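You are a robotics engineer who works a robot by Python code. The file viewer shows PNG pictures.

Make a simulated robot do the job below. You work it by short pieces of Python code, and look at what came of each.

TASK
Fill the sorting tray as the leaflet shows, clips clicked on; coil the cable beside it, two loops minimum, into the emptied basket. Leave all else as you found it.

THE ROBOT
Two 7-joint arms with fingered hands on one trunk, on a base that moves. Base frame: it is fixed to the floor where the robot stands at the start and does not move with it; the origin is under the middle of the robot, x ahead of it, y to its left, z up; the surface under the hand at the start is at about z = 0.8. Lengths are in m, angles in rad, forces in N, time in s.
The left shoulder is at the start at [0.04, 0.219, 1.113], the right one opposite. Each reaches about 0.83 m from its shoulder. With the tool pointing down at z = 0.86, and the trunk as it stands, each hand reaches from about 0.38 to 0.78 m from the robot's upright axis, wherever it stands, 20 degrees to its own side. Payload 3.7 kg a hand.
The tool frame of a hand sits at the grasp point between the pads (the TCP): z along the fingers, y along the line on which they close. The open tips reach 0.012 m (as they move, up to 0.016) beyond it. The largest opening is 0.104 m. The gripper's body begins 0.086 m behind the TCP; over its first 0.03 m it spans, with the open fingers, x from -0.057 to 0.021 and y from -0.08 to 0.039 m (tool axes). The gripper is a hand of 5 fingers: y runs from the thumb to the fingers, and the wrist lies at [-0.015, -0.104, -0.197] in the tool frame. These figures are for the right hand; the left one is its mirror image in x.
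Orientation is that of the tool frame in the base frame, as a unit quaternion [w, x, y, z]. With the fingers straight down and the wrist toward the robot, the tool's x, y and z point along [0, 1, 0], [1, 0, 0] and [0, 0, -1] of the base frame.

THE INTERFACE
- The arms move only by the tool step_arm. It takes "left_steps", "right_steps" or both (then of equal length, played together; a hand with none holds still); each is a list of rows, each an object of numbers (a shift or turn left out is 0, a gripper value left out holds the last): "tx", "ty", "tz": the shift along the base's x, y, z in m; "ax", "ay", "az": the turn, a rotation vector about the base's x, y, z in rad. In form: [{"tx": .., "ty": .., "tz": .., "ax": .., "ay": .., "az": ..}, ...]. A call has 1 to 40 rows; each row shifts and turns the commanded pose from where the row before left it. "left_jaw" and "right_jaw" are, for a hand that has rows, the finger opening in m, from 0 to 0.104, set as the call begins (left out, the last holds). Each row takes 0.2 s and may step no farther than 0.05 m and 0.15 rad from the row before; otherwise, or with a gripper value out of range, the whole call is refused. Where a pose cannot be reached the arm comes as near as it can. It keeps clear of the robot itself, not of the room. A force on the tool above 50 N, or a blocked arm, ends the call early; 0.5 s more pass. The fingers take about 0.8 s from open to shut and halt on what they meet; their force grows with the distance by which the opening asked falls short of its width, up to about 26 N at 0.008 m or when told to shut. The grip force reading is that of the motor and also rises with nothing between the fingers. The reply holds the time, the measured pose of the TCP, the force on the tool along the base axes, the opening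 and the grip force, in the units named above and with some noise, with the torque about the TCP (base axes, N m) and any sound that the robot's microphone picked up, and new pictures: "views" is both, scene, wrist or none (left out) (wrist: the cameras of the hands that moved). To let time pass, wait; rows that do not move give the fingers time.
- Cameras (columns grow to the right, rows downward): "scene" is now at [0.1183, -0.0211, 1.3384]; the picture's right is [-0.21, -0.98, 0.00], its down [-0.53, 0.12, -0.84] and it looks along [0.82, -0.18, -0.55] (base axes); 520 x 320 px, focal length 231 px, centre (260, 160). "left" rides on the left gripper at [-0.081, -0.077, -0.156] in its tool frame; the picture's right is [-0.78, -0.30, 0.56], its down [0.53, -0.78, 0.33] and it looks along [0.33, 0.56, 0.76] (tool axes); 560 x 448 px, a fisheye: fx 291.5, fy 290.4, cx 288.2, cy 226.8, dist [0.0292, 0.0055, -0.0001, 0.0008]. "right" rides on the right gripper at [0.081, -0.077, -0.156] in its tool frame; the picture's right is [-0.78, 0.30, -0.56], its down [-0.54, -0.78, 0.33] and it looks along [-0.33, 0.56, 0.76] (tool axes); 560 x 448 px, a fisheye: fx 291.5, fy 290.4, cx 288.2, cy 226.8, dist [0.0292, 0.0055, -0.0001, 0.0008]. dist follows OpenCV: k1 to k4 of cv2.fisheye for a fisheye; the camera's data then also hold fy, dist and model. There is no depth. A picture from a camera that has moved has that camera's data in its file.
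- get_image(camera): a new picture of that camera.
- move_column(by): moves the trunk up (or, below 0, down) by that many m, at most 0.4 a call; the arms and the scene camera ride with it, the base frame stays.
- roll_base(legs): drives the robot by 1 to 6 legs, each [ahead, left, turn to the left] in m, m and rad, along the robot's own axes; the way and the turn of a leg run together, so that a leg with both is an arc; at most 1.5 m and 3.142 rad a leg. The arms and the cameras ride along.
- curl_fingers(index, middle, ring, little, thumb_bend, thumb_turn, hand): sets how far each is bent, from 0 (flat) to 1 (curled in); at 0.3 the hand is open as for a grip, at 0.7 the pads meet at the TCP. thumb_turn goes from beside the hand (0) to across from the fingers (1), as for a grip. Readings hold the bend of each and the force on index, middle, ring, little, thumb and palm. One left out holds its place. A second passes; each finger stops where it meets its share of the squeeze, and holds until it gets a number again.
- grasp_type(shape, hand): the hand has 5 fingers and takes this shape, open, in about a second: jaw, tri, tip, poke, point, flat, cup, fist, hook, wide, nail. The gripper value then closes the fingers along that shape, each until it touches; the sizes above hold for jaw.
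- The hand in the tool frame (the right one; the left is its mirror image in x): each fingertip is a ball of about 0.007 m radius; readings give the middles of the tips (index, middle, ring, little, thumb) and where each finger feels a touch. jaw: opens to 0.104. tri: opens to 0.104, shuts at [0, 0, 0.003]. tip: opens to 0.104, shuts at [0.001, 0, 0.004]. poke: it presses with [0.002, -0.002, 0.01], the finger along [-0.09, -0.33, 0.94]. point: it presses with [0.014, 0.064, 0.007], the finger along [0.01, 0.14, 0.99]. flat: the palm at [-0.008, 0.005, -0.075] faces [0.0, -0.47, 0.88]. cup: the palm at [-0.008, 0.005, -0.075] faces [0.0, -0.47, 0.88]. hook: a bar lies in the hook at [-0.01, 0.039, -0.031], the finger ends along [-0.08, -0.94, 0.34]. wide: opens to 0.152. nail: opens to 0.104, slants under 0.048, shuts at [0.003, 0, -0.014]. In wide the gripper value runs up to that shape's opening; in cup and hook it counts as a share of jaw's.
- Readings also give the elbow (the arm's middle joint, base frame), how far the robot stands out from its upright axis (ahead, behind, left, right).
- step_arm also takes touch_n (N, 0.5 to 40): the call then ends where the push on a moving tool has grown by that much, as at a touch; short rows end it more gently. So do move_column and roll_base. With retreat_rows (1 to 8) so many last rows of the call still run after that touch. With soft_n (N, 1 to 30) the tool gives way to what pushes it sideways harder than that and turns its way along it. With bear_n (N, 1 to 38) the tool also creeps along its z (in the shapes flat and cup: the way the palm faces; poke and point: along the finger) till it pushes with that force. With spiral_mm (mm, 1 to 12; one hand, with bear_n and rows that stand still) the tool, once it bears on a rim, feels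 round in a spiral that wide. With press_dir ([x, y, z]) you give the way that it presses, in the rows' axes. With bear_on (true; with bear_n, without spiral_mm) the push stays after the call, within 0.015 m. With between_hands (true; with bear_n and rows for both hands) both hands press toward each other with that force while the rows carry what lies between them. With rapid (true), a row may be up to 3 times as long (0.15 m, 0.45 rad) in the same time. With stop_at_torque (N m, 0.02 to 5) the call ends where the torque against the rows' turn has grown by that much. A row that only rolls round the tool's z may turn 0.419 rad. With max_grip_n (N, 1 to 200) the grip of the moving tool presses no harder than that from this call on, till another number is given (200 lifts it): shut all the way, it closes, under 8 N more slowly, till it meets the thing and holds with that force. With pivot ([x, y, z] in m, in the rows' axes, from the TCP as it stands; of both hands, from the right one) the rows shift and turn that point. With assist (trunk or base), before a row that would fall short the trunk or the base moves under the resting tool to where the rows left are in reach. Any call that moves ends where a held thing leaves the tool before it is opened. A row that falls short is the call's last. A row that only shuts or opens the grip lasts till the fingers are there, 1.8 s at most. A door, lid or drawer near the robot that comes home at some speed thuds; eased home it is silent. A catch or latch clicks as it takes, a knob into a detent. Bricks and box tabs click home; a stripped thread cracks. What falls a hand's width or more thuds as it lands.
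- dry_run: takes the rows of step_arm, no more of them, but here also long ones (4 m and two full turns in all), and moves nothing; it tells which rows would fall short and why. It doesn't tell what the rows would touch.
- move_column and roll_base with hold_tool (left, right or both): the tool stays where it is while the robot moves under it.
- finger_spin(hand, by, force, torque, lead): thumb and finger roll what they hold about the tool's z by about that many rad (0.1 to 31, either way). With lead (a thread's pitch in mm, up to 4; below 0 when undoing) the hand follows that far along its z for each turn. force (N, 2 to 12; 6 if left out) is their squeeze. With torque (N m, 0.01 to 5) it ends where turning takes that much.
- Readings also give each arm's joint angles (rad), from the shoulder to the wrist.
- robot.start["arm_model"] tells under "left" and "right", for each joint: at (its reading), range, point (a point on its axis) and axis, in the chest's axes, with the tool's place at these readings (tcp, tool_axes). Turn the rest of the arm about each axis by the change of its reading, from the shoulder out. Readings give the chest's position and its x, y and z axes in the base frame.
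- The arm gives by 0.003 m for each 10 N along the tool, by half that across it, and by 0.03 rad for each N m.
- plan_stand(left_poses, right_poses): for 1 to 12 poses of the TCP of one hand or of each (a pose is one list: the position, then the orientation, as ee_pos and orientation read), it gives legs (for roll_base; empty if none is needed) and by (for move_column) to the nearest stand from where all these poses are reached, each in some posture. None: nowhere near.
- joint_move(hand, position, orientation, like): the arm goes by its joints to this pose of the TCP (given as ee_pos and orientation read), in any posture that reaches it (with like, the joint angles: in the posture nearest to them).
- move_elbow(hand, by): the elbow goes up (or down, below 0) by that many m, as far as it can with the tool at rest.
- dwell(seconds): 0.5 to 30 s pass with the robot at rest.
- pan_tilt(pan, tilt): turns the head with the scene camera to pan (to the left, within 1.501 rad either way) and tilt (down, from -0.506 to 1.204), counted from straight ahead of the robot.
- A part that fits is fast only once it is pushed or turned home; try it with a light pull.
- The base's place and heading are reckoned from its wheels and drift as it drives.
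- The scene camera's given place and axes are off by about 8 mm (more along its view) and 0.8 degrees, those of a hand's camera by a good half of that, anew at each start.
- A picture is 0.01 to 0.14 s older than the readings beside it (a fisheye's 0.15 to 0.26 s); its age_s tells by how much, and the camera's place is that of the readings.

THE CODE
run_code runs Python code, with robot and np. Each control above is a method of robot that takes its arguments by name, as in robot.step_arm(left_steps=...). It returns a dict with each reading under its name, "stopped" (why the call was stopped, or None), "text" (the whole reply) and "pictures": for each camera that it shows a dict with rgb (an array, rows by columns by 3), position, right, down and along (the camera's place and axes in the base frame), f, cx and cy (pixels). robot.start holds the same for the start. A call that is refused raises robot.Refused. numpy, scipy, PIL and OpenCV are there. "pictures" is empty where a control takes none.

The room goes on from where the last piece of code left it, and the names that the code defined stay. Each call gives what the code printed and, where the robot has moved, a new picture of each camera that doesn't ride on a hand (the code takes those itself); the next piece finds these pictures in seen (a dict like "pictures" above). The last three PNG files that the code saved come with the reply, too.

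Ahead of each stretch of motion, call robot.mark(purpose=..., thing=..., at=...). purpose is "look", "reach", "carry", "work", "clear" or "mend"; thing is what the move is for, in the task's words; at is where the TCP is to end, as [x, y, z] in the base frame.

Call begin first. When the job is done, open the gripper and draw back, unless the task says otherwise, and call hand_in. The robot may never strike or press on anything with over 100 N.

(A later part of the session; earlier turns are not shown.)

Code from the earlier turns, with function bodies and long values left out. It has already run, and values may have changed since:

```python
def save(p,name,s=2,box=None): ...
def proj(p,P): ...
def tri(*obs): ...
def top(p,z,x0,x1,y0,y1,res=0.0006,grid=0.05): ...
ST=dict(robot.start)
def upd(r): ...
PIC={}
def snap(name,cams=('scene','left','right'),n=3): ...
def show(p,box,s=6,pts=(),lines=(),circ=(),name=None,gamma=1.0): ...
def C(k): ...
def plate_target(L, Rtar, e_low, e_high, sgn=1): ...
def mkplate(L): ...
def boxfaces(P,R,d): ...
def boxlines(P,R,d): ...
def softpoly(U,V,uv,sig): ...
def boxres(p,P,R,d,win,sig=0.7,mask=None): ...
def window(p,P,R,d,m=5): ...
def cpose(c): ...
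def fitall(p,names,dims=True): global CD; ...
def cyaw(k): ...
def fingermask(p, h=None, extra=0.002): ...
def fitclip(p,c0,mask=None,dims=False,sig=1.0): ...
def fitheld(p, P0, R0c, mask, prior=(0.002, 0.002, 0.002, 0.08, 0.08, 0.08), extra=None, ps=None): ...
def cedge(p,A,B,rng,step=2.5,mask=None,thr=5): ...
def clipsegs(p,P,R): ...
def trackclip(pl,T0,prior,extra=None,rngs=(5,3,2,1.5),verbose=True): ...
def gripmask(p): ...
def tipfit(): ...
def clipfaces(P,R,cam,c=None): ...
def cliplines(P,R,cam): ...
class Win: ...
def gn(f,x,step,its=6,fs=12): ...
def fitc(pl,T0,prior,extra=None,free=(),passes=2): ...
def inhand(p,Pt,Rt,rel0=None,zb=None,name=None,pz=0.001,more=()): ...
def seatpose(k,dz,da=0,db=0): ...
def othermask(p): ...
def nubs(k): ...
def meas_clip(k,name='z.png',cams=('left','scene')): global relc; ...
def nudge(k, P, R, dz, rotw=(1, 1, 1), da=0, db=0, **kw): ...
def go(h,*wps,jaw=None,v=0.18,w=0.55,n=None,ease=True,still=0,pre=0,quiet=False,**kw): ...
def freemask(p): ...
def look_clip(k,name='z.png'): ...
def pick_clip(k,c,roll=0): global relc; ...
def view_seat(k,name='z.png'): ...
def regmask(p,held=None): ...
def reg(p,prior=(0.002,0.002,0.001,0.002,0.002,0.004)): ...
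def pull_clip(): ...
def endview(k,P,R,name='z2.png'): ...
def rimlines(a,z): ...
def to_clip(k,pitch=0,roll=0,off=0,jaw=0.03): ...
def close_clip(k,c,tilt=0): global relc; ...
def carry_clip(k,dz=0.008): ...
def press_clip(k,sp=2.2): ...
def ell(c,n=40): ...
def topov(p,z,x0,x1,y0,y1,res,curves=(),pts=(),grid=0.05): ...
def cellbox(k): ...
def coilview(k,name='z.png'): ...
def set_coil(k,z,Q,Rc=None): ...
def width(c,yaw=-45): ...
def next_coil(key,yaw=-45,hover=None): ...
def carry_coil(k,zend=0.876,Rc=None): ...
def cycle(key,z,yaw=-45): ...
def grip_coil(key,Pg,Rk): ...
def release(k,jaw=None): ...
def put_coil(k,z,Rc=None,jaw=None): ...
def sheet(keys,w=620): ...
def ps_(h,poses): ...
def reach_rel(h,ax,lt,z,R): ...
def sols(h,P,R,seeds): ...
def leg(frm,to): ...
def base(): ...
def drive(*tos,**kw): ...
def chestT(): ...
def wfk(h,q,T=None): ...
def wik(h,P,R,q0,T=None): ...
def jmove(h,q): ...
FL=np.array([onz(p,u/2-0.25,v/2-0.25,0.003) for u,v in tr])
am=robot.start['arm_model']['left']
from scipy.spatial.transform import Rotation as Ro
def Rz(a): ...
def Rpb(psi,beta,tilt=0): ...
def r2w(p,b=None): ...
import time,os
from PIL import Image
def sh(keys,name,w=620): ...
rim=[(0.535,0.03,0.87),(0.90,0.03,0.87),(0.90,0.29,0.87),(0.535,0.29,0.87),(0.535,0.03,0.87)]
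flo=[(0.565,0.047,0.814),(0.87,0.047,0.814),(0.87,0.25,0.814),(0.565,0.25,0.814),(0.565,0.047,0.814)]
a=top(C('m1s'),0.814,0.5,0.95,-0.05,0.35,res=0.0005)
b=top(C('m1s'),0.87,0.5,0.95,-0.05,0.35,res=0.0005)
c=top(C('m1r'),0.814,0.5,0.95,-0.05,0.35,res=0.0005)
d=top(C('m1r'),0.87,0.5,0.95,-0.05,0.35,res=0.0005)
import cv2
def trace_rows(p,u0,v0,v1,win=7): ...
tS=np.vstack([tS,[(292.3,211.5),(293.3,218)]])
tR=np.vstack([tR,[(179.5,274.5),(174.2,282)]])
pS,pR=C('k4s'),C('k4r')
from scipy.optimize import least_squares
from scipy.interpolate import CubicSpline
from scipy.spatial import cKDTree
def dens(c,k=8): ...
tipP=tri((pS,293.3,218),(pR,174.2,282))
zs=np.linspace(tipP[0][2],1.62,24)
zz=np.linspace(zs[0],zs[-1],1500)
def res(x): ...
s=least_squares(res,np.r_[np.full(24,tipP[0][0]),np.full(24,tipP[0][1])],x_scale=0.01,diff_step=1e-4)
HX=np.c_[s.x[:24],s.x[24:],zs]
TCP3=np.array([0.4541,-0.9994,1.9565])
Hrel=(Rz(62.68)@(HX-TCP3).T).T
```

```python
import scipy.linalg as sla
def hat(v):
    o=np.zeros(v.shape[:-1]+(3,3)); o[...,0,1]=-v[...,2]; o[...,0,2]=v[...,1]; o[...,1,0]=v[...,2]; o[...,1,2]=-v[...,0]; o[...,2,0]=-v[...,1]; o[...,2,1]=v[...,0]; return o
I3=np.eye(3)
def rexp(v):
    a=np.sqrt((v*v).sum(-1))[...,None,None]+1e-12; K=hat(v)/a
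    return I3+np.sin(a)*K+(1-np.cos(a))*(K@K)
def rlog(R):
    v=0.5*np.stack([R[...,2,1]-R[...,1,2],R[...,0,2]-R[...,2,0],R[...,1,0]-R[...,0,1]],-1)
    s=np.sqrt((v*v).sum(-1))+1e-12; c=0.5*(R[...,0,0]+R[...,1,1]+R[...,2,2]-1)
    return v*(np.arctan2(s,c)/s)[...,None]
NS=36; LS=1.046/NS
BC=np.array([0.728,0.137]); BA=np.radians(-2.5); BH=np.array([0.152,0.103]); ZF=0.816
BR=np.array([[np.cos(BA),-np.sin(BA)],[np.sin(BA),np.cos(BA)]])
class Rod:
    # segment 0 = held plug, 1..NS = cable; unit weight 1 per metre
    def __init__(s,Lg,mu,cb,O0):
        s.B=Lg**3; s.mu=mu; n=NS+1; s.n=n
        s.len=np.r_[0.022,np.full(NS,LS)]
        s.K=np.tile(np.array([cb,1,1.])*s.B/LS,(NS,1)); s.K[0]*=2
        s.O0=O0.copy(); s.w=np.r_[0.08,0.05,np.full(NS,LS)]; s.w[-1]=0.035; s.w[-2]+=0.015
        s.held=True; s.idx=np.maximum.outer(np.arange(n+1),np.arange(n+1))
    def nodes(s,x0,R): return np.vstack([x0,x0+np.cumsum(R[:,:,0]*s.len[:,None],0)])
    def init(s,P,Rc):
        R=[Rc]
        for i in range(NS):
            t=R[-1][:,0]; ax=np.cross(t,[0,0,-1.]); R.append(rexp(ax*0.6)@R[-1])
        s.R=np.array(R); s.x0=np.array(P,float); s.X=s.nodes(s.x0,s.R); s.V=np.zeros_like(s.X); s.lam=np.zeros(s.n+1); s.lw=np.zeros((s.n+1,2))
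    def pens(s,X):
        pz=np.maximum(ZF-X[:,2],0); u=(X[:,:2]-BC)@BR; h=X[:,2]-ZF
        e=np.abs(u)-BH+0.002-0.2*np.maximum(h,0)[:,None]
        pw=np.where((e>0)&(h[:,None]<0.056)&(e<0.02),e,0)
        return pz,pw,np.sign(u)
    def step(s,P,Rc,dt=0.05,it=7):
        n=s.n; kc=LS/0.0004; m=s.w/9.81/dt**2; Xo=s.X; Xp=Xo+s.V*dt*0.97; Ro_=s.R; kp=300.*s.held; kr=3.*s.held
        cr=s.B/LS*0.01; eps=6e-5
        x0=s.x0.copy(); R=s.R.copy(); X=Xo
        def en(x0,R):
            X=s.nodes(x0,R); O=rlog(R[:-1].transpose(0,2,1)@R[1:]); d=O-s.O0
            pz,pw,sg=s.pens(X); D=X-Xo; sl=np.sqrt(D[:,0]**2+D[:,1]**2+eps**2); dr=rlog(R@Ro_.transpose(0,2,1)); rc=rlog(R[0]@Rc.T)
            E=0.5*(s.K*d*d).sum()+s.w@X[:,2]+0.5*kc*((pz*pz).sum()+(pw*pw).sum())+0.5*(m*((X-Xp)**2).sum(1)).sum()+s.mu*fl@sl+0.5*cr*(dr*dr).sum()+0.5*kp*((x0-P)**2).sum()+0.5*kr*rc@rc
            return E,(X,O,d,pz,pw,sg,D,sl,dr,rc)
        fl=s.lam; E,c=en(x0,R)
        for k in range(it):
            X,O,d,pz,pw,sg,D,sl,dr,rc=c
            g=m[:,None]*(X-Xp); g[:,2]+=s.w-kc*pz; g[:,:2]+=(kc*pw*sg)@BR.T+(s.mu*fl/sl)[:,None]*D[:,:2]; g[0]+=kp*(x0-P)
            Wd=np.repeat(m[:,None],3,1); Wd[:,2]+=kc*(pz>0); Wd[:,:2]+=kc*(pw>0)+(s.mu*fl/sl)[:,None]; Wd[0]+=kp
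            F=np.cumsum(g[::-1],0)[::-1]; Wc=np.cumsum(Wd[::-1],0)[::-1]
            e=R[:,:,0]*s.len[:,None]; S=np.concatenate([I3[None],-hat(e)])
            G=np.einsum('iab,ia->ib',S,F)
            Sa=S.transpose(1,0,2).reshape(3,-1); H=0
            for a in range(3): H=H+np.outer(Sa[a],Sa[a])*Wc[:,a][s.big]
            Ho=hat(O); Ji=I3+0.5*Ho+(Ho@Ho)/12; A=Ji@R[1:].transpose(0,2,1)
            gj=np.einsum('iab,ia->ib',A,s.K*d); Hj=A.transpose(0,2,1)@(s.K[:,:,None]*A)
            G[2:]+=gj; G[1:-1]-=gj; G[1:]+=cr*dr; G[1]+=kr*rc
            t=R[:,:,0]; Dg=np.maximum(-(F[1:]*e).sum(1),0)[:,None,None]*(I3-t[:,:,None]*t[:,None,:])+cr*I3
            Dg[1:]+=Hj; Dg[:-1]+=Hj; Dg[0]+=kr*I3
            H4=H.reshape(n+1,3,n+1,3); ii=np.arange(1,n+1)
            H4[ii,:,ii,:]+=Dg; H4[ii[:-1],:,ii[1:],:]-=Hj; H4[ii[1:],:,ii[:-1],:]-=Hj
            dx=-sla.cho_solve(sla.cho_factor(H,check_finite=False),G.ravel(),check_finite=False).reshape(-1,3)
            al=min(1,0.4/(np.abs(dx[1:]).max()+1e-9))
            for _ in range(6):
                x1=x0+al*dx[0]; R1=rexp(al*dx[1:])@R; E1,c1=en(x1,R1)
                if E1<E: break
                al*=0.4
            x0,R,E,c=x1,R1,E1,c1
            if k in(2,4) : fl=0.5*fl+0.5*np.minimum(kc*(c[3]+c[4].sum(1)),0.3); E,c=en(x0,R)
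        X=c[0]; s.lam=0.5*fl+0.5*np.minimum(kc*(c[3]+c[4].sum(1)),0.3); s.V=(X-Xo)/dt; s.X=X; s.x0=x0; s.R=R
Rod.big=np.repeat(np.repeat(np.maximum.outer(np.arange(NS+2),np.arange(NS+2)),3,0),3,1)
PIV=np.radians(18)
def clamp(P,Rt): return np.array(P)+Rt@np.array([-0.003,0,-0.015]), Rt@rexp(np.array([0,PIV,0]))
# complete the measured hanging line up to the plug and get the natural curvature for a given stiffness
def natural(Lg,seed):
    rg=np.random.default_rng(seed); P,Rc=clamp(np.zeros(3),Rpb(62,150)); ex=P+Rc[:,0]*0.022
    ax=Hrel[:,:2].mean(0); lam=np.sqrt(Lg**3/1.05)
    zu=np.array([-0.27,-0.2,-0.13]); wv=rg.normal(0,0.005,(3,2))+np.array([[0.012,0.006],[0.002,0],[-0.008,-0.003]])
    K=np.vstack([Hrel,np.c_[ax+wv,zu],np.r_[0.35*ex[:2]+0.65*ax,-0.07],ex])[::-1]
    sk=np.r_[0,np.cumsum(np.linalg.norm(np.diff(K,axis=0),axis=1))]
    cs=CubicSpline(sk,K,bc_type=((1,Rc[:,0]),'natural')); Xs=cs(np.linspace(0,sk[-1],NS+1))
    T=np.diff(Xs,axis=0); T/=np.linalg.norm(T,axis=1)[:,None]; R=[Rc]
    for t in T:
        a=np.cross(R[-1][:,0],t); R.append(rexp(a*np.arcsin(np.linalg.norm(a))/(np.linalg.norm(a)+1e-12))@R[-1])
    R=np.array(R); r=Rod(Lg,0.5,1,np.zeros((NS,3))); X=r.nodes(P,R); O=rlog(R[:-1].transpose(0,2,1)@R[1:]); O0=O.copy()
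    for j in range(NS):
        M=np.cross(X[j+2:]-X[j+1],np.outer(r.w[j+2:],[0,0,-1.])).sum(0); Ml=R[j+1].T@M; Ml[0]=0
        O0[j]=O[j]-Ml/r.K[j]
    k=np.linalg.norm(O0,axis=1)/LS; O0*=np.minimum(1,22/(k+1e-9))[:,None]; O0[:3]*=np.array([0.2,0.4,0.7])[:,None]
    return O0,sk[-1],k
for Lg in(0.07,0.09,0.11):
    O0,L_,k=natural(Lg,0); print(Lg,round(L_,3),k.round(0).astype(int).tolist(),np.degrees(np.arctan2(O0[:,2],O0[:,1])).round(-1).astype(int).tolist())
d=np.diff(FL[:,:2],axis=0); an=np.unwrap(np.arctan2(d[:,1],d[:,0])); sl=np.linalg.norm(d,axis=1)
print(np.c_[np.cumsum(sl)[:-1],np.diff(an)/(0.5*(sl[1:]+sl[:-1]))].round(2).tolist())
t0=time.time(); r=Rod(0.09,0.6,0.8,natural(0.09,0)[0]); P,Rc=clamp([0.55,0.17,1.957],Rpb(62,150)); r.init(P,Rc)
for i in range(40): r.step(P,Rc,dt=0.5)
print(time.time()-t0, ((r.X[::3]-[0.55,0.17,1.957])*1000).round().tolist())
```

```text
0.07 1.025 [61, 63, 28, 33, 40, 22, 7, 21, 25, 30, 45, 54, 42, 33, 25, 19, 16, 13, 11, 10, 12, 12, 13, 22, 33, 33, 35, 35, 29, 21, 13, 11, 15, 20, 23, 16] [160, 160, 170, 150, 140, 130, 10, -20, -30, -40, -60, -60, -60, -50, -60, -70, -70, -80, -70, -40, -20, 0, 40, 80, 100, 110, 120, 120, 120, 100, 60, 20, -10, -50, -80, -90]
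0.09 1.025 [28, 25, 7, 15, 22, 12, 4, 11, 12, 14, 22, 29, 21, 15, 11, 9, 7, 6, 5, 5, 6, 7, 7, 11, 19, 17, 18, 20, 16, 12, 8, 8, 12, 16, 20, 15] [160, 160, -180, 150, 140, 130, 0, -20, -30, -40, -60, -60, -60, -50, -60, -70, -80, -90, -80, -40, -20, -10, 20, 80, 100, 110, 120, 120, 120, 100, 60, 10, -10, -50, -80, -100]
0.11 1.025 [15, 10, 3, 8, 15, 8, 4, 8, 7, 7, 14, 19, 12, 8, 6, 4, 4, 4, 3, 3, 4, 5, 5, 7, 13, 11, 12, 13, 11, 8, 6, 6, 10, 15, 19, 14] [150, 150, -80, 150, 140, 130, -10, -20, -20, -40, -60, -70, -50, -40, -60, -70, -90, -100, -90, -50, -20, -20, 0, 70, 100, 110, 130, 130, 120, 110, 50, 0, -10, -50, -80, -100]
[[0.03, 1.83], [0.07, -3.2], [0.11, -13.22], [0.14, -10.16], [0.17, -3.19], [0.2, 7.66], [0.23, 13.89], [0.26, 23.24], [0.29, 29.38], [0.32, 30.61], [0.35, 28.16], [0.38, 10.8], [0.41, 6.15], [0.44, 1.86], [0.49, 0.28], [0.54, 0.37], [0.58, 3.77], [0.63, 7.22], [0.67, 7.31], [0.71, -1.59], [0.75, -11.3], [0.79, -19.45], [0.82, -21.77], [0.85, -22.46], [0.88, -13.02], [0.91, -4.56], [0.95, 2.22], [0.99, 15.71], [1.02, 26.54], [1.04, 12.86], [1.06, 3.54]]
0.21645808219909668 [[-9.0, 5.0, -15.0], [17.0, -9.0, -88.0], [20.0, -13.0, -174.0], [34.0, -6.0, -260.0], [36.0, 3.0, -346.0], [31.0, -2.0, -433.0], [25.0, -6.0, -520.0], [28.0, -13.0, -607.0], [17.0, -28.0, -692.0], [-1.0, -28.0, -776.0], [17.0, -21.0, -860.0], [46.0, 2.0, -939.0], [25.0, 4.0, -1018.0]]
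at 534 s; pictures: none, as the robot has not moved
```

```python
def sm(x): x=np.clip(x,0,1); return x*x*(3-2*x)
def handpath(pa,n=260):
    dr=pa['dir']; u=np.linspace(0,1,n); h0=pa.get('h0',1.0)
    h=h0*(1-u)+0.004
    turn=pa['turns']*360*u
    ph=pa['phe']-dr*(pa['turns']*360-turn)
    rho=pa['rho']+(pa['re']-pa['rho'])*sm((0.2-h)/0.2); rho=rho+(pa.get('r0',pa['rho'])-pa['rho'])*(1-sm(u/0.25))
    pse=pa['phe']-(180 if dr>0 else 0)+pa.get('dpe',0)
    psi=pa['ps0']+(pse-pa['ps0'])*np.clip((u-pa.get('u0',0.15))/(1-pa.get('u0',0.15)),0,1)
    beta=np.interp(h,[0,0.08,0.25,0.5,1.0],[0,10,60,90,135])
    out=[]
    for i in range(n):
        Rt=Rpb(psi[i],beta[i]); c=np.array(pa['c'])+rho[i]*np.array([np.cos(np.radians(ph[i])),np.sin(np.radians(ph[i]))])
        xd=(Rt@rexp(np.array([0,PIV,0])))[:,0]; off=xd[:2]*0.05*sm(h[i]/0.25)
        out.append((np.r_[c-off,ZF+h[i]]-Rt@np.array([-0.003,0,-0.015]),Rt))
    return out
def wind(X):
    d=X[:,:2]-X[:,:2].mean(0); a=np.unwrap(np.arctan2(d[:,1],d[:,0])); t=np.diff(X[:,:2],axis=0); b=np.unwrap(np.arctan2(t[:,1],t[:,0]))
    return (a[0]-a[-1])/2/np.pi,(b[0]-b[-1])/2/np.pi
def simulate(mod,HP,keep=(),r=None,rel=True):
    if r is None:
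        r=Rod(*mod[:3],natural(mod[0],mod[3])[0]); P,Rc=clamp(*HP[0]); P=P+[0,0,0.08]; r.init(P,Rc)
        for i in range(10): r.step(P,Rc,dt=0.6)
        for i in range(8): r.step(P-[0,0,0.01*(i+1)],Rc,dt=0.15,it=4)
    fr=[]
    for i,(P,Rt) in enumerate(HP):
        r.step(*clamp(P,Rt),dt=0.08,it=6)
        if i in keep: fr.append(r.X.copy())
    if rel:
        fr.append(r.X.copy()); r.held=False
        for i in range(25): r.step(*clamp(P,Rt),dt=0.05)
    fr.append(r.X.copy()); return r,fr
def draw(X,txt='',s=620):
    im=np.full((int(0.36*s),int(0.26*s),3),255,np.uint8); f=lambda p:(int((0.267-p[1])*s*16),int((0.91-p[0])*s*16))
    cs=[BC+BR@(BH*k) for k in([1,1],[1,-1],[-1,-1],[-1,1])]
    cv2.polylines(im,[np.array([f(c) for c in cs])],True,(150,150,150),1,cv2.LINE_AA,4)
    for a,b in zip(X[:-1],X[1:]):
        hh=min((a[2]+b[2])/2-ZF,0.3); cv2.line(im,f(a),f(b),(220,0,0) if hh<0.008 else (0,int(120+400*hh),255),2,cv2.LINE_AA,4)
    cv2.circle(im,f(X[-1]),48,(0,0,0),-1,cv2.LINE_AA,4); cv2.circle(im,f(X[0]),56,(0,150,0),-1,cv2.LINE_AA,4)
    cv2.putText(im,txt,(2,14),0,0.42,(0,0,0),1,cv2.LINE_AA); return im
MODS=[(0.09,0.6,0.8,0),(0.075,0.5,0.7,1),(0.105,0.8,1.0,2)]
rowsI=[]; t0=time.time()
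for dr,phe,ps0 in((-1,-45,90),(1,270,20)):
  for rho in(0.04,0.075,0.11):
    pa=dict(dir=dr,turns=2.4,phe=phe,rho=rho,re=0.07,ps0=ps0,c=(0.69,0.139))
    r,fr=simulate(MODS[0],handpath(pa),keep=range(25,260,26))
    rowsI.append(np.hstack([draw(X,'%d %.2f w%.2f'%(dr,rho,wind(X)[0])) for X in fr]))
print(time.time()-t0)
Image.fromarray(np.vstack(rowsI)).save('a1.png')
```

```text
5.890857934951782
at 534 s; pictures: a1.png
```

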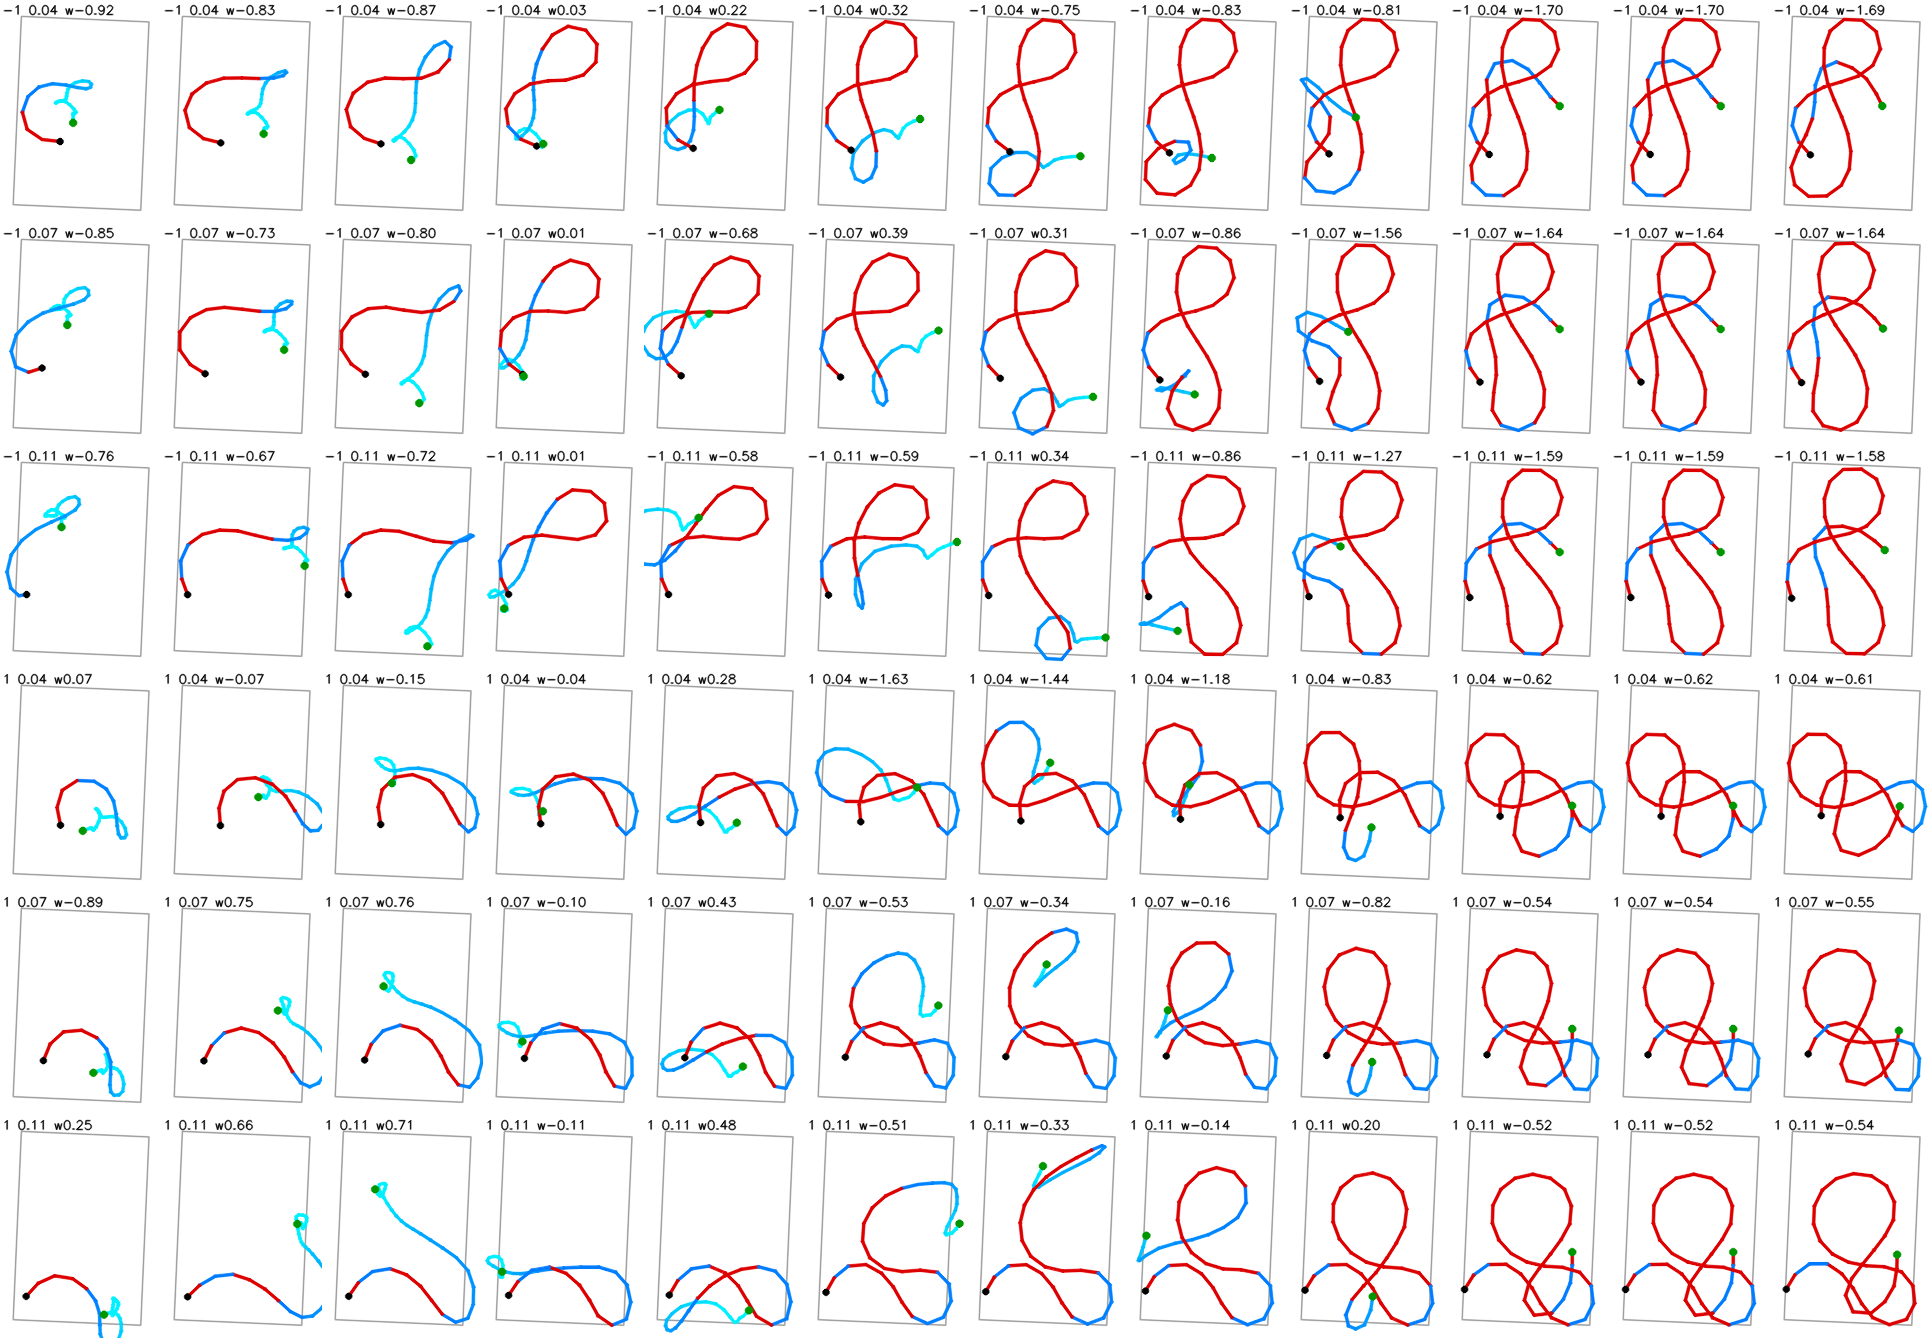

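```python
sh(['6s','6l','6r','7s','7l','7r'],'a1.png')
sh(['0s','1s','2s','3s','5s','8s'],'a2.png')
sh(['0l','2l','3l','8r','9r','9s'],'a3.png')
```

```text
at 534 s; pictures: a1.png, a2.png, a3.png
```

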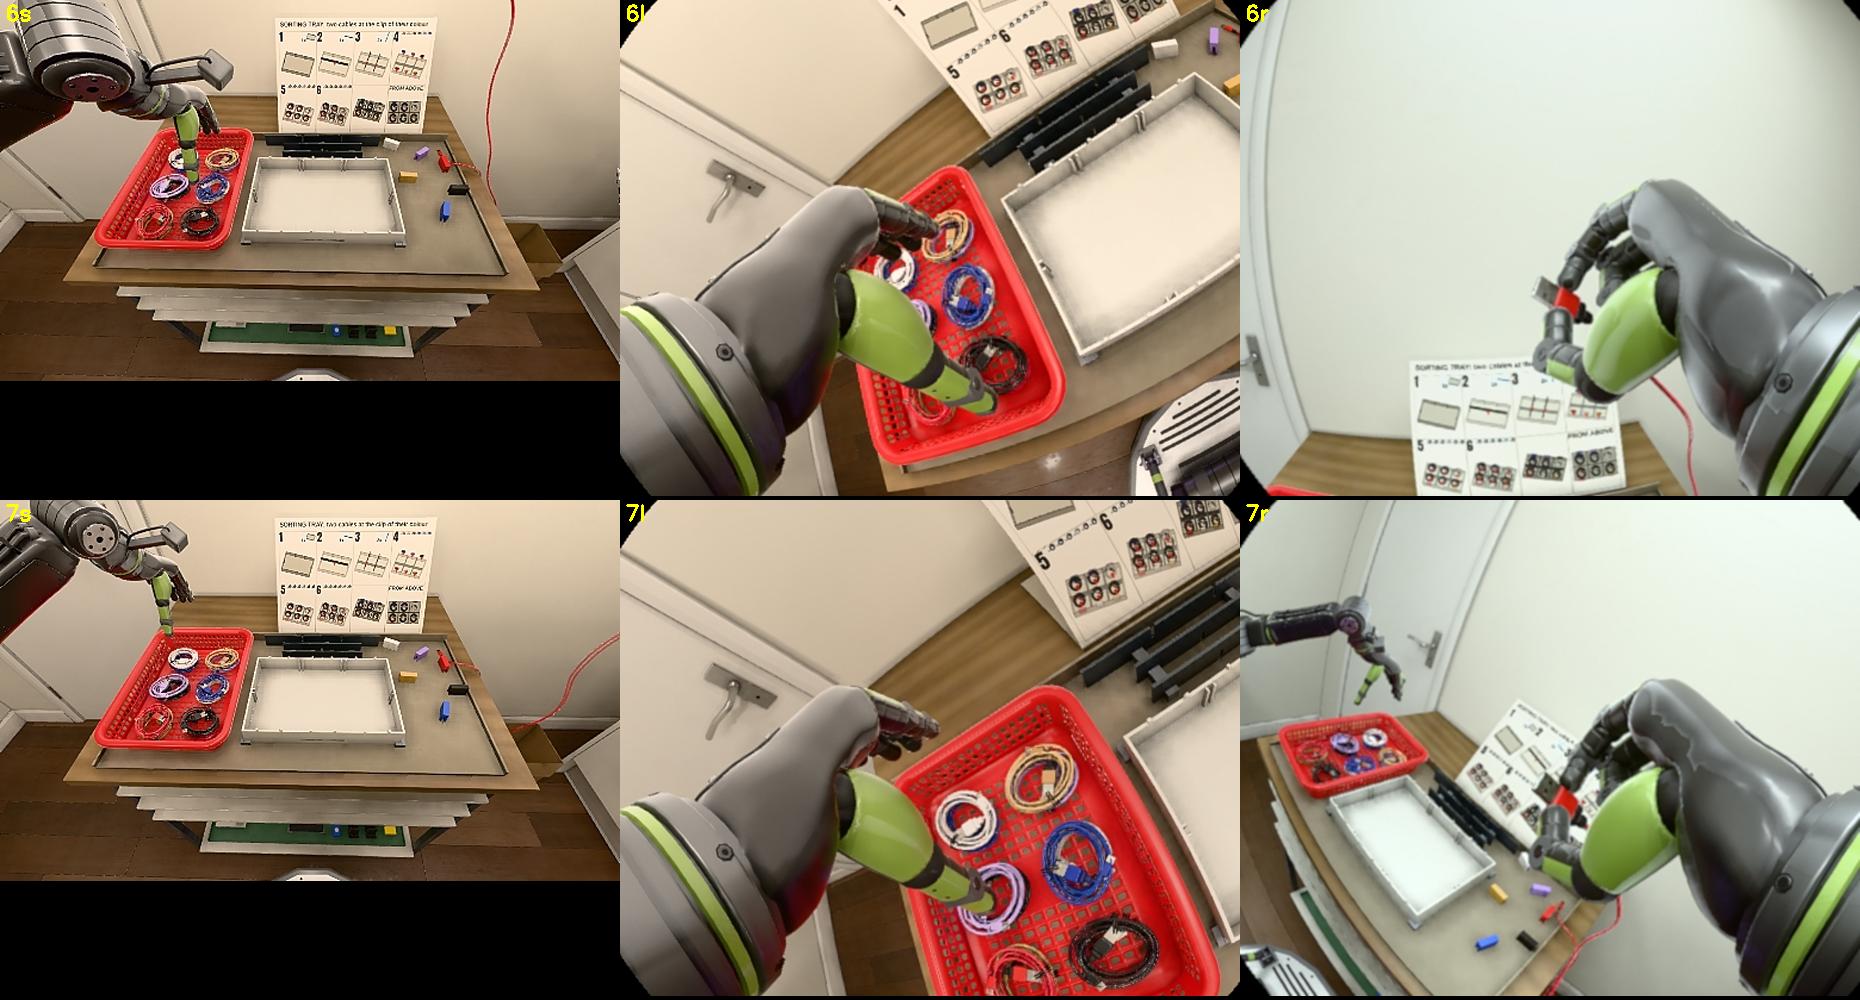

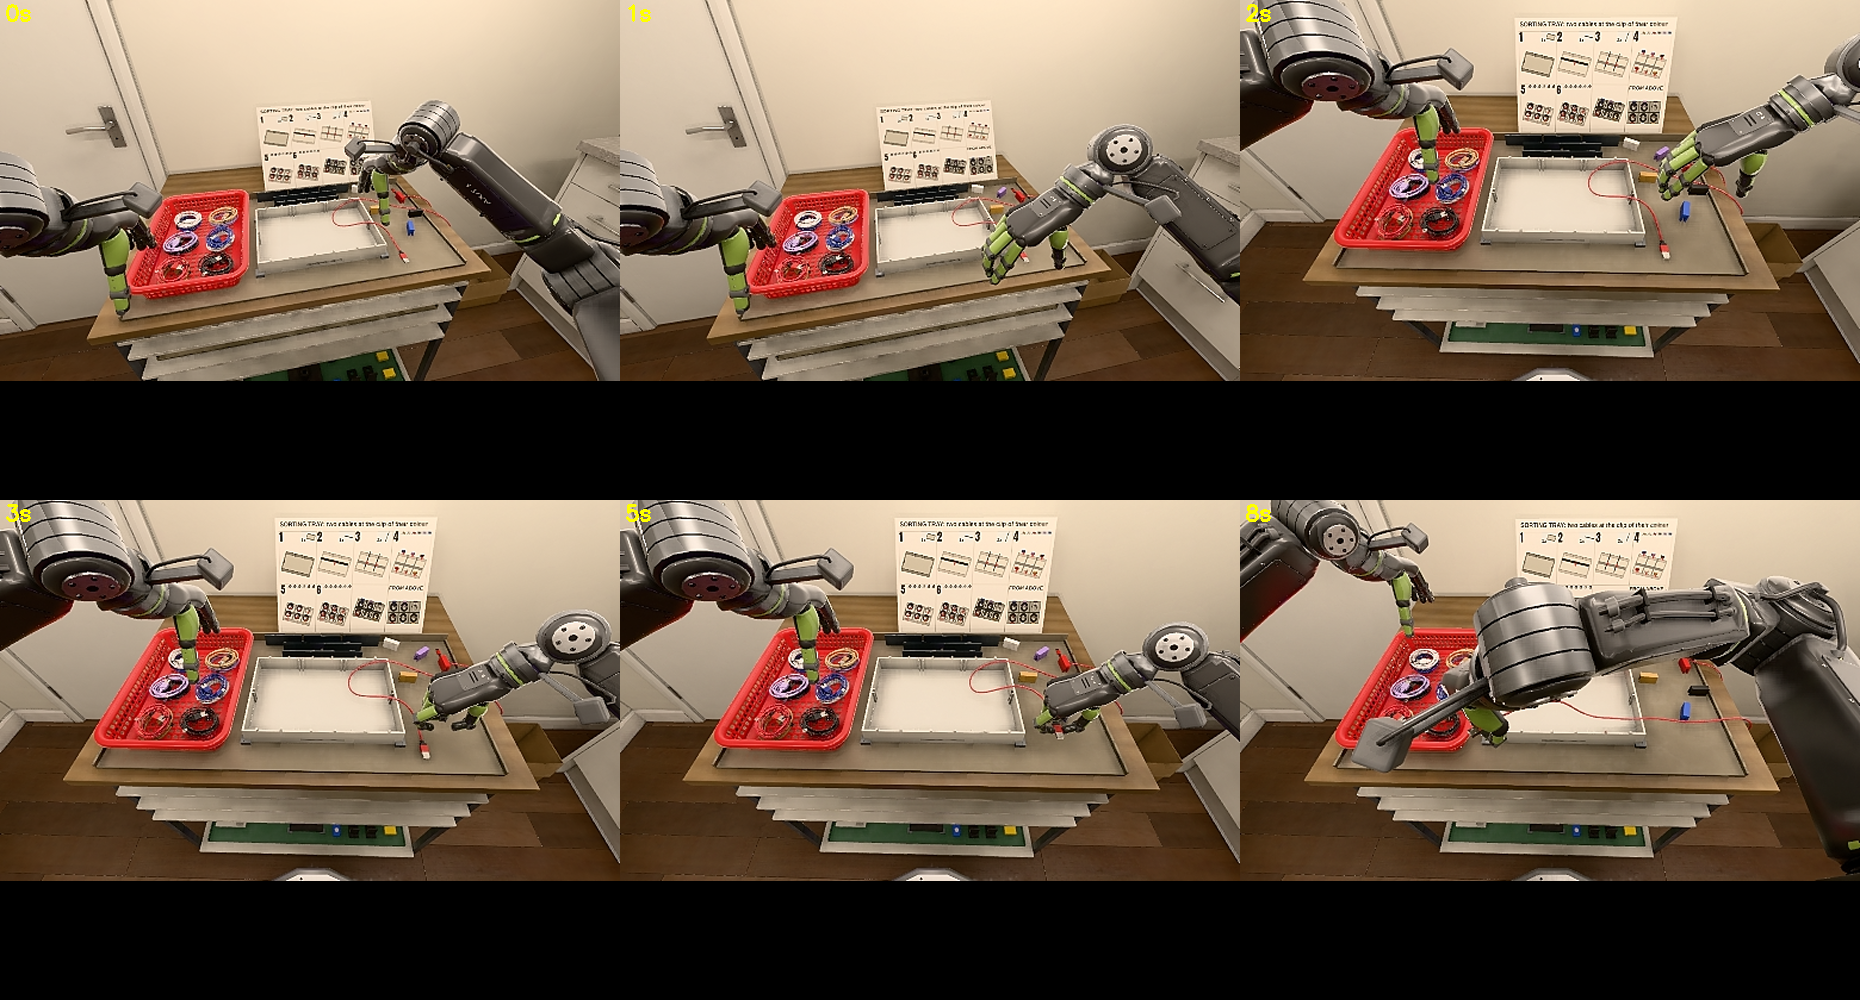

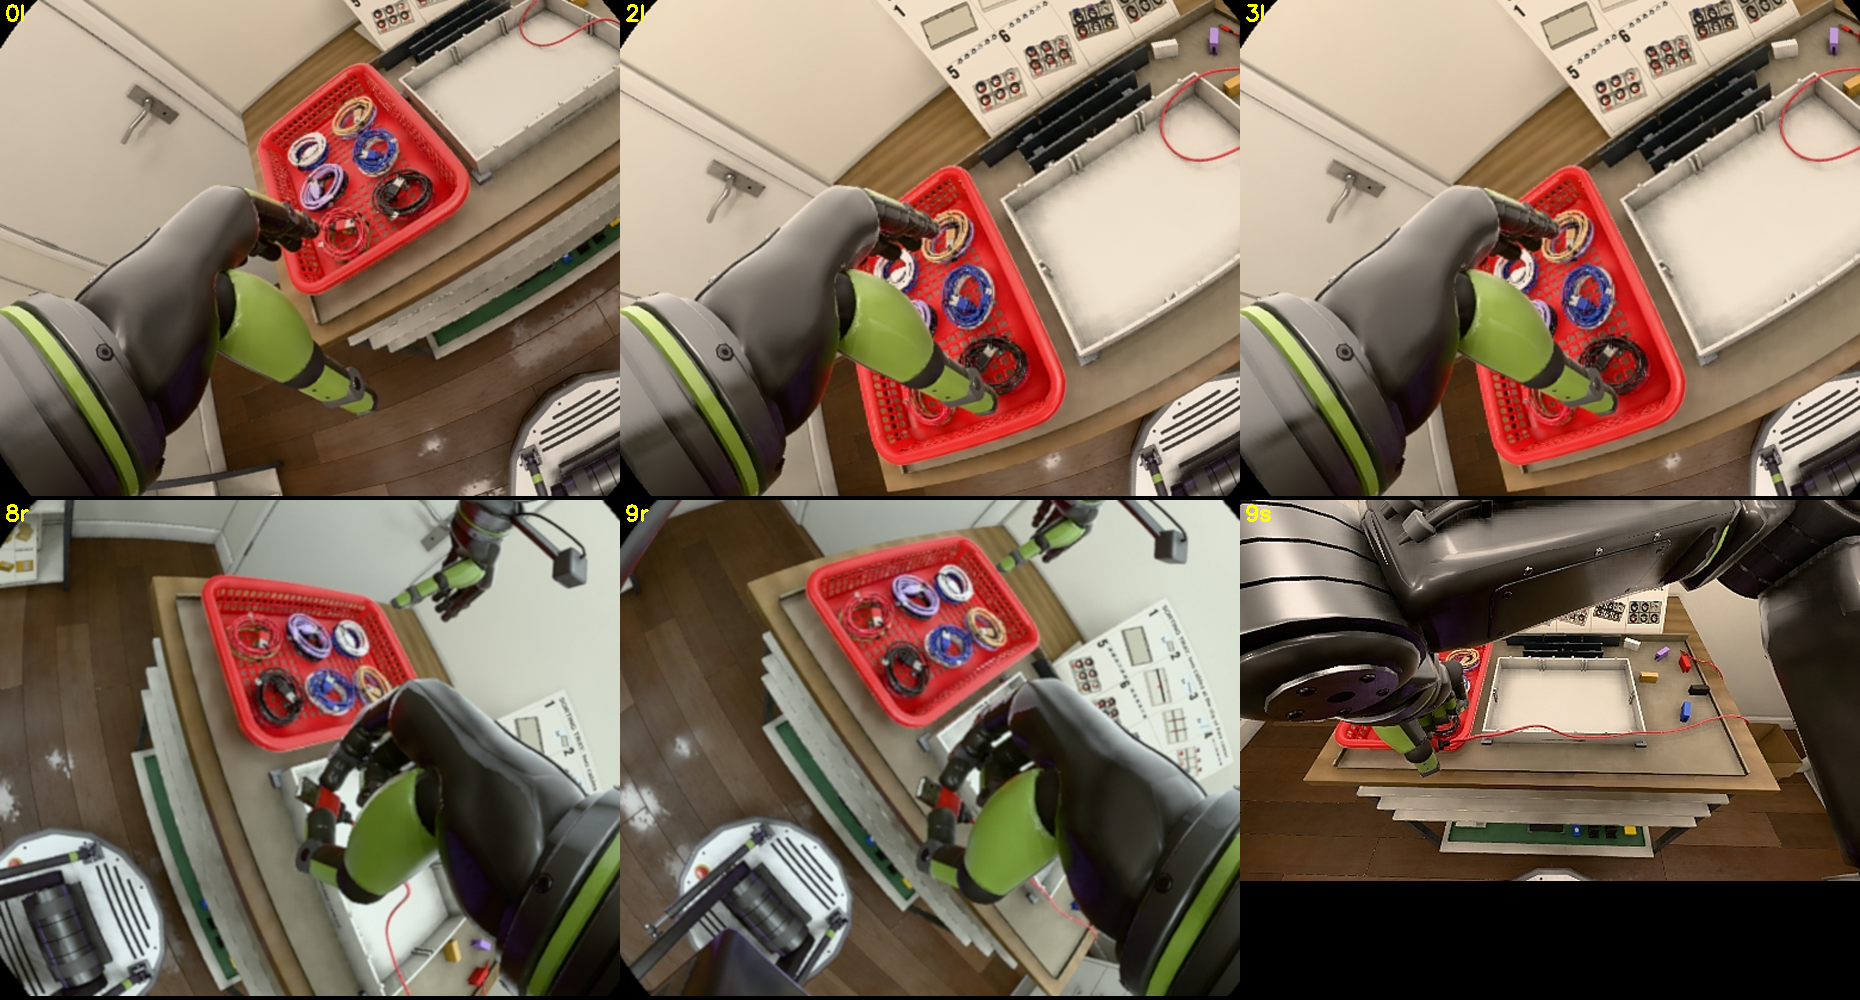

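```python
def coilstate(mod,dr,turns,twists):
    r=Rod(*mod[:3],natural(mod[0],mod[3])[0]); sm_=np.cumsum(r.len)-r.len/2; rad=1.068/(2*np.pi*turns)
    a=-dr*sm_/rad; t=-dr*np.c_[-np.sin(a),np.cos(a),0*a]; nn=-np.c_[np.cos(a),np.sin(a),0*a]; b=np.cross(t,nn)
    R=np.stack([t,nn,b],2); ang=np.radians(np.interp(sm_,[0.1,0.3,0.4,0.7,0.85,1.0],twists))
    R=R@rexp(np.outer(ang,[1,0,0])); r.R=R; r.x0=np.array([0.69+rad,0.139,ZF]); r.X=r.nodes(r.x0,R); r.x0[:2]+=np.array([0.69,0.139])-r.X[:,:2].mean(0); r.X=r.nodes(r.x0,R)
    r.V=np.zeros_like(r.X); r.lam=r.w.copy(); r.held=False
    for i in range(60): r.step(r.x0,R[0],dt=0.04)
    return r
ims=[]
for mod in MODS:
    row=[]
    for dr in(-1,1):
        for tw in([150]*3+[-30]*3,[150]*3+[330]*3,[150,150,150,-30,-30,-170],[150,150,150,330,330,190],[150,150,150,330,330,550],[150]*6):
            r=coilstate(mod,dr,2.5,tw); row.append(draw(r.X,'%d %d/%d %.2f %.2f'%(dr,tw[3],tw[5],*np.abs(wind(r.X)))))
    ims.append(np.hstack(row))
Image.fromarray(np.vstack(ims)).save('a1.png')
# twist range by IK continuation
rng_=np.array(am['range']); q=np.array(ST['left_joint angles'])
for z,be in((1.83,140),(1.65,120),(1.65,90),(1.45,90),(1.25,90),(1.25,45),(1.05,60),(1.05,20),(0.9,10),(0.82,0)):
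    P=np.array([0.68,0.14,z]); q=wik('left',P,Rpb(62 if z>1.3 else 40,be),q)[0]; lim=[]
    for sg in(1,-1):
        qq=q.copy(); ps=62 if z>1.3 else 40
        while abs(ps)<260:
            o=wik('left',P,Rpb(ps+sg*10,be),qq)
            if o[1]>0.002 or o[2]>0.02: break
            qq=o[0]; ps+=sg*10
        lim.append((ps,qq.round(1).tolist()))
    print(z,be,lim)
```

```text
1.83 140 [(112, [2.3, -0.1, -0.8, 0.5, -0.9, -1.3, 2.8]), (-18, [2.2, 0.2, 0.2, 0.4, 1.5, -1.0, 1.5])]
1.65 120 [(152, [2.0, -0.1, -1.1, 0.6, -1.0, -2.0, 2.4]), (-38, [1.9, 0.3, 0.2, 0.5, 1.8, -1.6, 1.2])]
1.65 90 [(132, [2.6, -0.1, -2.3, 0.7, 1.0, -2.0, 2.7]), (-8, [2.1, 0.3, 0.1, 0.6, 1.3, -1.7, 1.0])]
1.45 90 [(82, [2.0, 0.7, -1.3, 2.1, 0.5, -2.0, 2.8]), (-48, [1.9, 0.4, -1.1, 0.2, 2.8, -2.0, 0.4])]
1.25 90 [(150, [0.9, -0.4, -0.3, 1.4, -2.0, -2.0, 2.3]), (-50, [1.2, 0.5, -0.2, 0.7, 2.2, -2.0, 0.4])]
1.25 45 [(90, [2.2, 0.6, -1.8, 2.0, 1.2, -2.0, 3.0]), (-60, [1.6, 0.6, -0.9, 0.8, 2.1, -2.0, -0.2])]
1.05 60 [(130, [0.5, -0.3, -0.4, 1.7, -1.4, -2.0, 2.3]), (-60, [1.2, 0.5, -0.7, 0.5, 2.0, -2.0, -0.5])]
1.05 20 [(90, [1.7, 0.6, -1.7, 1.9, 1.1, -2.0, 2.9]), (-230, [2.1, 0.2, -2.4, 1.5, 1.9, -1.7, -3.0])]
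0.9 10 [(110, [0.5, -0.3, -0.0, 1.5, -1.1, -2.0, 1.7]), (-220, [1.4, 0.3, -1.8, 1.1, 1.4, -1.9, -3.0])]
0.82 0 [(180, [1.1, -0.2, 0.9, 0.5, -1.0, -2.0, 2.9]), (-190, [1.2, 0.2, -1.4, 0.5, 1.4, -1.9, -3.0])]
at 534 s; pictures: a1.png
```

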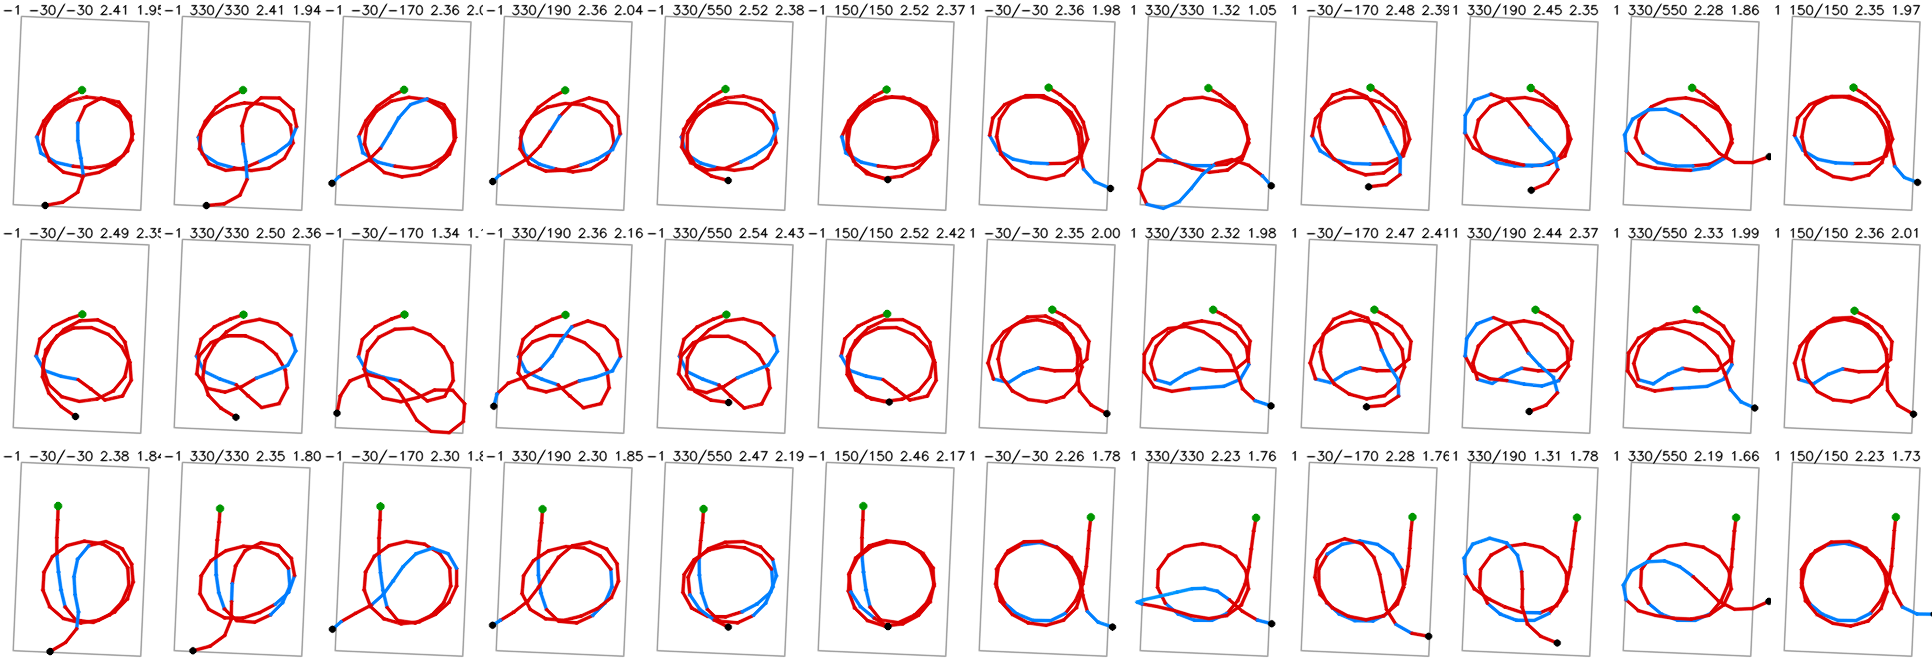

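```python
import multiprocessing as mp, copy
from scipy.interpolate import PchipInterpolator
HK=np.array([0,0.1,0.25,0.45,0.65,0.85,1.05]); PLO=np.array([-170,-170,-150,-45,-35,-30,-10]); PHI=np.array([165,110,110,130,110,130,110])
NK=11
def hp2(x,dr,n=130):
    u=np.linspace(0,1,n); uk=np.linspace(0,1,NK); h=1.0*(1-u)+0.004
    turns=2.4+0.15*x[0]; phe=(-90 if dr<0 else 300)+40*x[1]; cx=0.70+0.015*x[2]
    ph=np.radians(phe-dr*turns*360*(1-u)); rho=0.09-0.02*sm((0.2-h)/0.2)
    xy=np.c_[cx+rho*np.cos(ph),0.138+rho*np.sin(ph)]+0.035*CubicSpline(uk,x[3:3+2*NK].reshape(NK,2))(u)
    lim=np.interp(h,[0,0.06,0.15],[0.075,0.085,0.25]); xy[:,1]=0.138+np.clip(xy[:,1]-0.138,-lim,lim); xy[:,0]=np.clip(xy[:,0],0.728-0.05-lim,0.728+0.05+lim)
    p0=np.array([100,90,60,20,-20,-50,-90.]) if dr<0 else np.array([-10,-10,0,30,60,90,120.])
    psi=PchipInterpolator(np.linspace(0,1,7),p0+35*x[3+2*NK:10+2*NK])(u); psi=np.clip(psi,np.interp(h,HK,PLO),np.interp(h,HK,PHI))
    beta=np.interp(h,[0,0.08,0.25,0.45,0.65,1.0],[0,8,30,80,95,140])
    Rt=Ro.from_euler('z',psi[:,None],degrees=True).as_matrix()@Rpb(0,0)@Ro.from_euler('y',-beta[:,None],degrees=True).as_matrix()
    xd=(Rt@rexp(np.array([0,PIV,0])))[:,:,0]; P=np.c_[xy-xd[:,:2]*0.05*sm(h/0.25)[:,None],ZF+h]-Rt@np.array([-0.003,0,-0.015])
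    return list(zip(P,Rt))
SN=np.r_[0,np.cumsum(np.r_[0.022,np.full(NS,LS)])]
def coilerr(X,dr):
    z=X[:,0]+1j*X[:,1]; best=9
    for tn in(2.3,2.5,2.7):
        rad=1.068/(2*np.pi*tn); e=np.exp(-1j*dr*SN/rad); e=e-e.mean(); zc=z-z.mean()
        best=min(best,np.sqrt(max((abs(zc)**2).mean()+rad**2*(abs(e)**2).mean()-2*rad*abs((zc*np.conj(e)).mean()),0)))
    return best+0.3*max(X[:,2].max()-ZF-0.03,0)
NAT={}
def simfast(mod,HP,keep=(),dt=0.12):
    if mod not in NAT: NAT[mod]=natural(mod[0],mod[3])[0]
    r=Rod(*mod[:3],NAT[mod]); P,Rc=clamp(*HP[0]); P=P+[0,0,0.06]; r.init(P,Rc); fr=[]
    for i in range(6): r.step(P,Rc,dt=1.0,it=5)
    r.V*=0
    for i in range(5): r.step(P-[0,0,0.012*(i+1)],Rc,dt=0.2,it=4)
    for i,(P,Rt) in enumerate(HP):
        r.step(*clamp(P,Rt),dt=dt,it=6)
        if i in keep: fr.append(r.X.copy())
    r.held=False
    for i in range(10): r.step(*clamp(P,Rt),dt=0.1,it=6)
    return r,fr+[r.X.copy()]
def ev(a):
    x,dr,mod=a
    try: r,_=simfast(mod,hp2(x,dr))
    except Exception as e: return 0.15
    return coilerr(r.X,dr)+0.0002*np.mean(x*x)
class CMA:
    def __init__(s,x,sig,lam,seed=0):
        s.m=np.array(x,float); s.n=n=len(x); s.sig=sig; s.lam=lam; mu=lam//2; w=np.log(mu+.5)-np.log(np.arange(1,mu+1)); s.w=w/w.sum(); s.me=1/(s.w**2).sum()
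        s.cc=(4+s.me/n)/(n+4+2*s.me/n); s.cs=(s.me+2)/(n+s.me+5); s.c1=2/((n+1.3)**2+s.me); s.cm=min(1-s.c1,2*(s.me-2+1/s.me)/((n+2)**2+s.me))*1.5; s.ds=1+s.cs
        s.C=np.eye(n); s.pc=np.zeros(n); s.ps=np.zeros(n); s.rg=np.random.default_rng(seed); s.g=0; s.log=[]
    def ask(s):
        D,B=np.linalg.eigh(s.C); s.A=B*np.sqrt(D); s.B=B; z=s.rg.normal(size=(s.lam//2,s.n)); s.Z=np.vstack([z,-z]); s.Y=s.Z@s.A.T; return s.m+s.sig*s.Y
    def tell(s,f):
        o=np.argsort(f)[:len(s.w)]; y=s.w@s.Y[o]; s.m=s.m+s.sig*y; s.g+=1; s.log.append((np.min(f),np.median(f)))
        s.ps=(1-s.cs)*s.ps+np.sqrt(s.cs*(2-s.cs)*s.me)*(s.B@(s.w@s.Z[o])); s.pc=(1-s.cc)*s.pc+np.sqrt(s.cc*(2-s.cc)*s.me)*y
        s.C=(1-s.c1-s.cm)*s.C+s.c1*np.outer(s.pc,s.pc)+s.cm*(s.Y[o].T*s.w)@s.Y[o]; s.sig*=np.exp(s.cs/s.ds*(np.linalg.norm(s.ps)/np.sqrt(s.n-0.5)-1))
ENS=[(0.09,0.6,0.8,0),(0.08,0.5,0.7,1),(0.1,0.8,0.8,2),(0.085,0.8,1.0,3),(0.095,0.45,0.7,4)]
t0=time.time(); print(ev((np.zeros(32),-1,ENS[0])),time.time()-t0)
ES={-1:CMA(np.zeros(32),1.0,24,1),1:CMA(np.zeros(32),1.0,24,2)}
def runes(es,fn,mk,T):
    t0=time.time()
    with mp.get_context('fork').Pool(2) as pool:
        while time.time()-t0<T:
            X=es.ask(); es.tell(np.array(pool.map(fn,[mk(x,es.g) for x in X],chunksize=1)))
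    print(es.g,round(es.sig,2),(np.array(es.log[-12:])*1000).round().astype(int).tolist())
runes(ES[-1],ev,lambda x,g:(x,-1,ENS[g%5]),45)
```

```text
0.08491271960210936 0.8045177459716797
Traceback (most recent call last):
  File "code193", line 62, in <module>
    runes(ES[-1],ev,lambda x,g:(x,-1,ENS[g%5]),45)
    ~~~~~^^^^^^^^^^^^^^^^^^^^^^^^^^^^^^^^^^^^^^^^^
  File "code193", line 60, in runes
    X=es.ask(); es.tell(np.array(pool.map(fn,[mk(x,es.g) for x in X],chunksize=1)))
                                 ~~~~~~~~^^^^^^^^^^^^^^^^^^^^^^^^^^^^^^^^^^^^^^^^
_pickle.PicklingError: Can't pickle <function ev at 0x7f9c2bb40ae0>: attribute lookup ev on __main__ failed
at 534 s; pictures: none, as the robot has not moved
```

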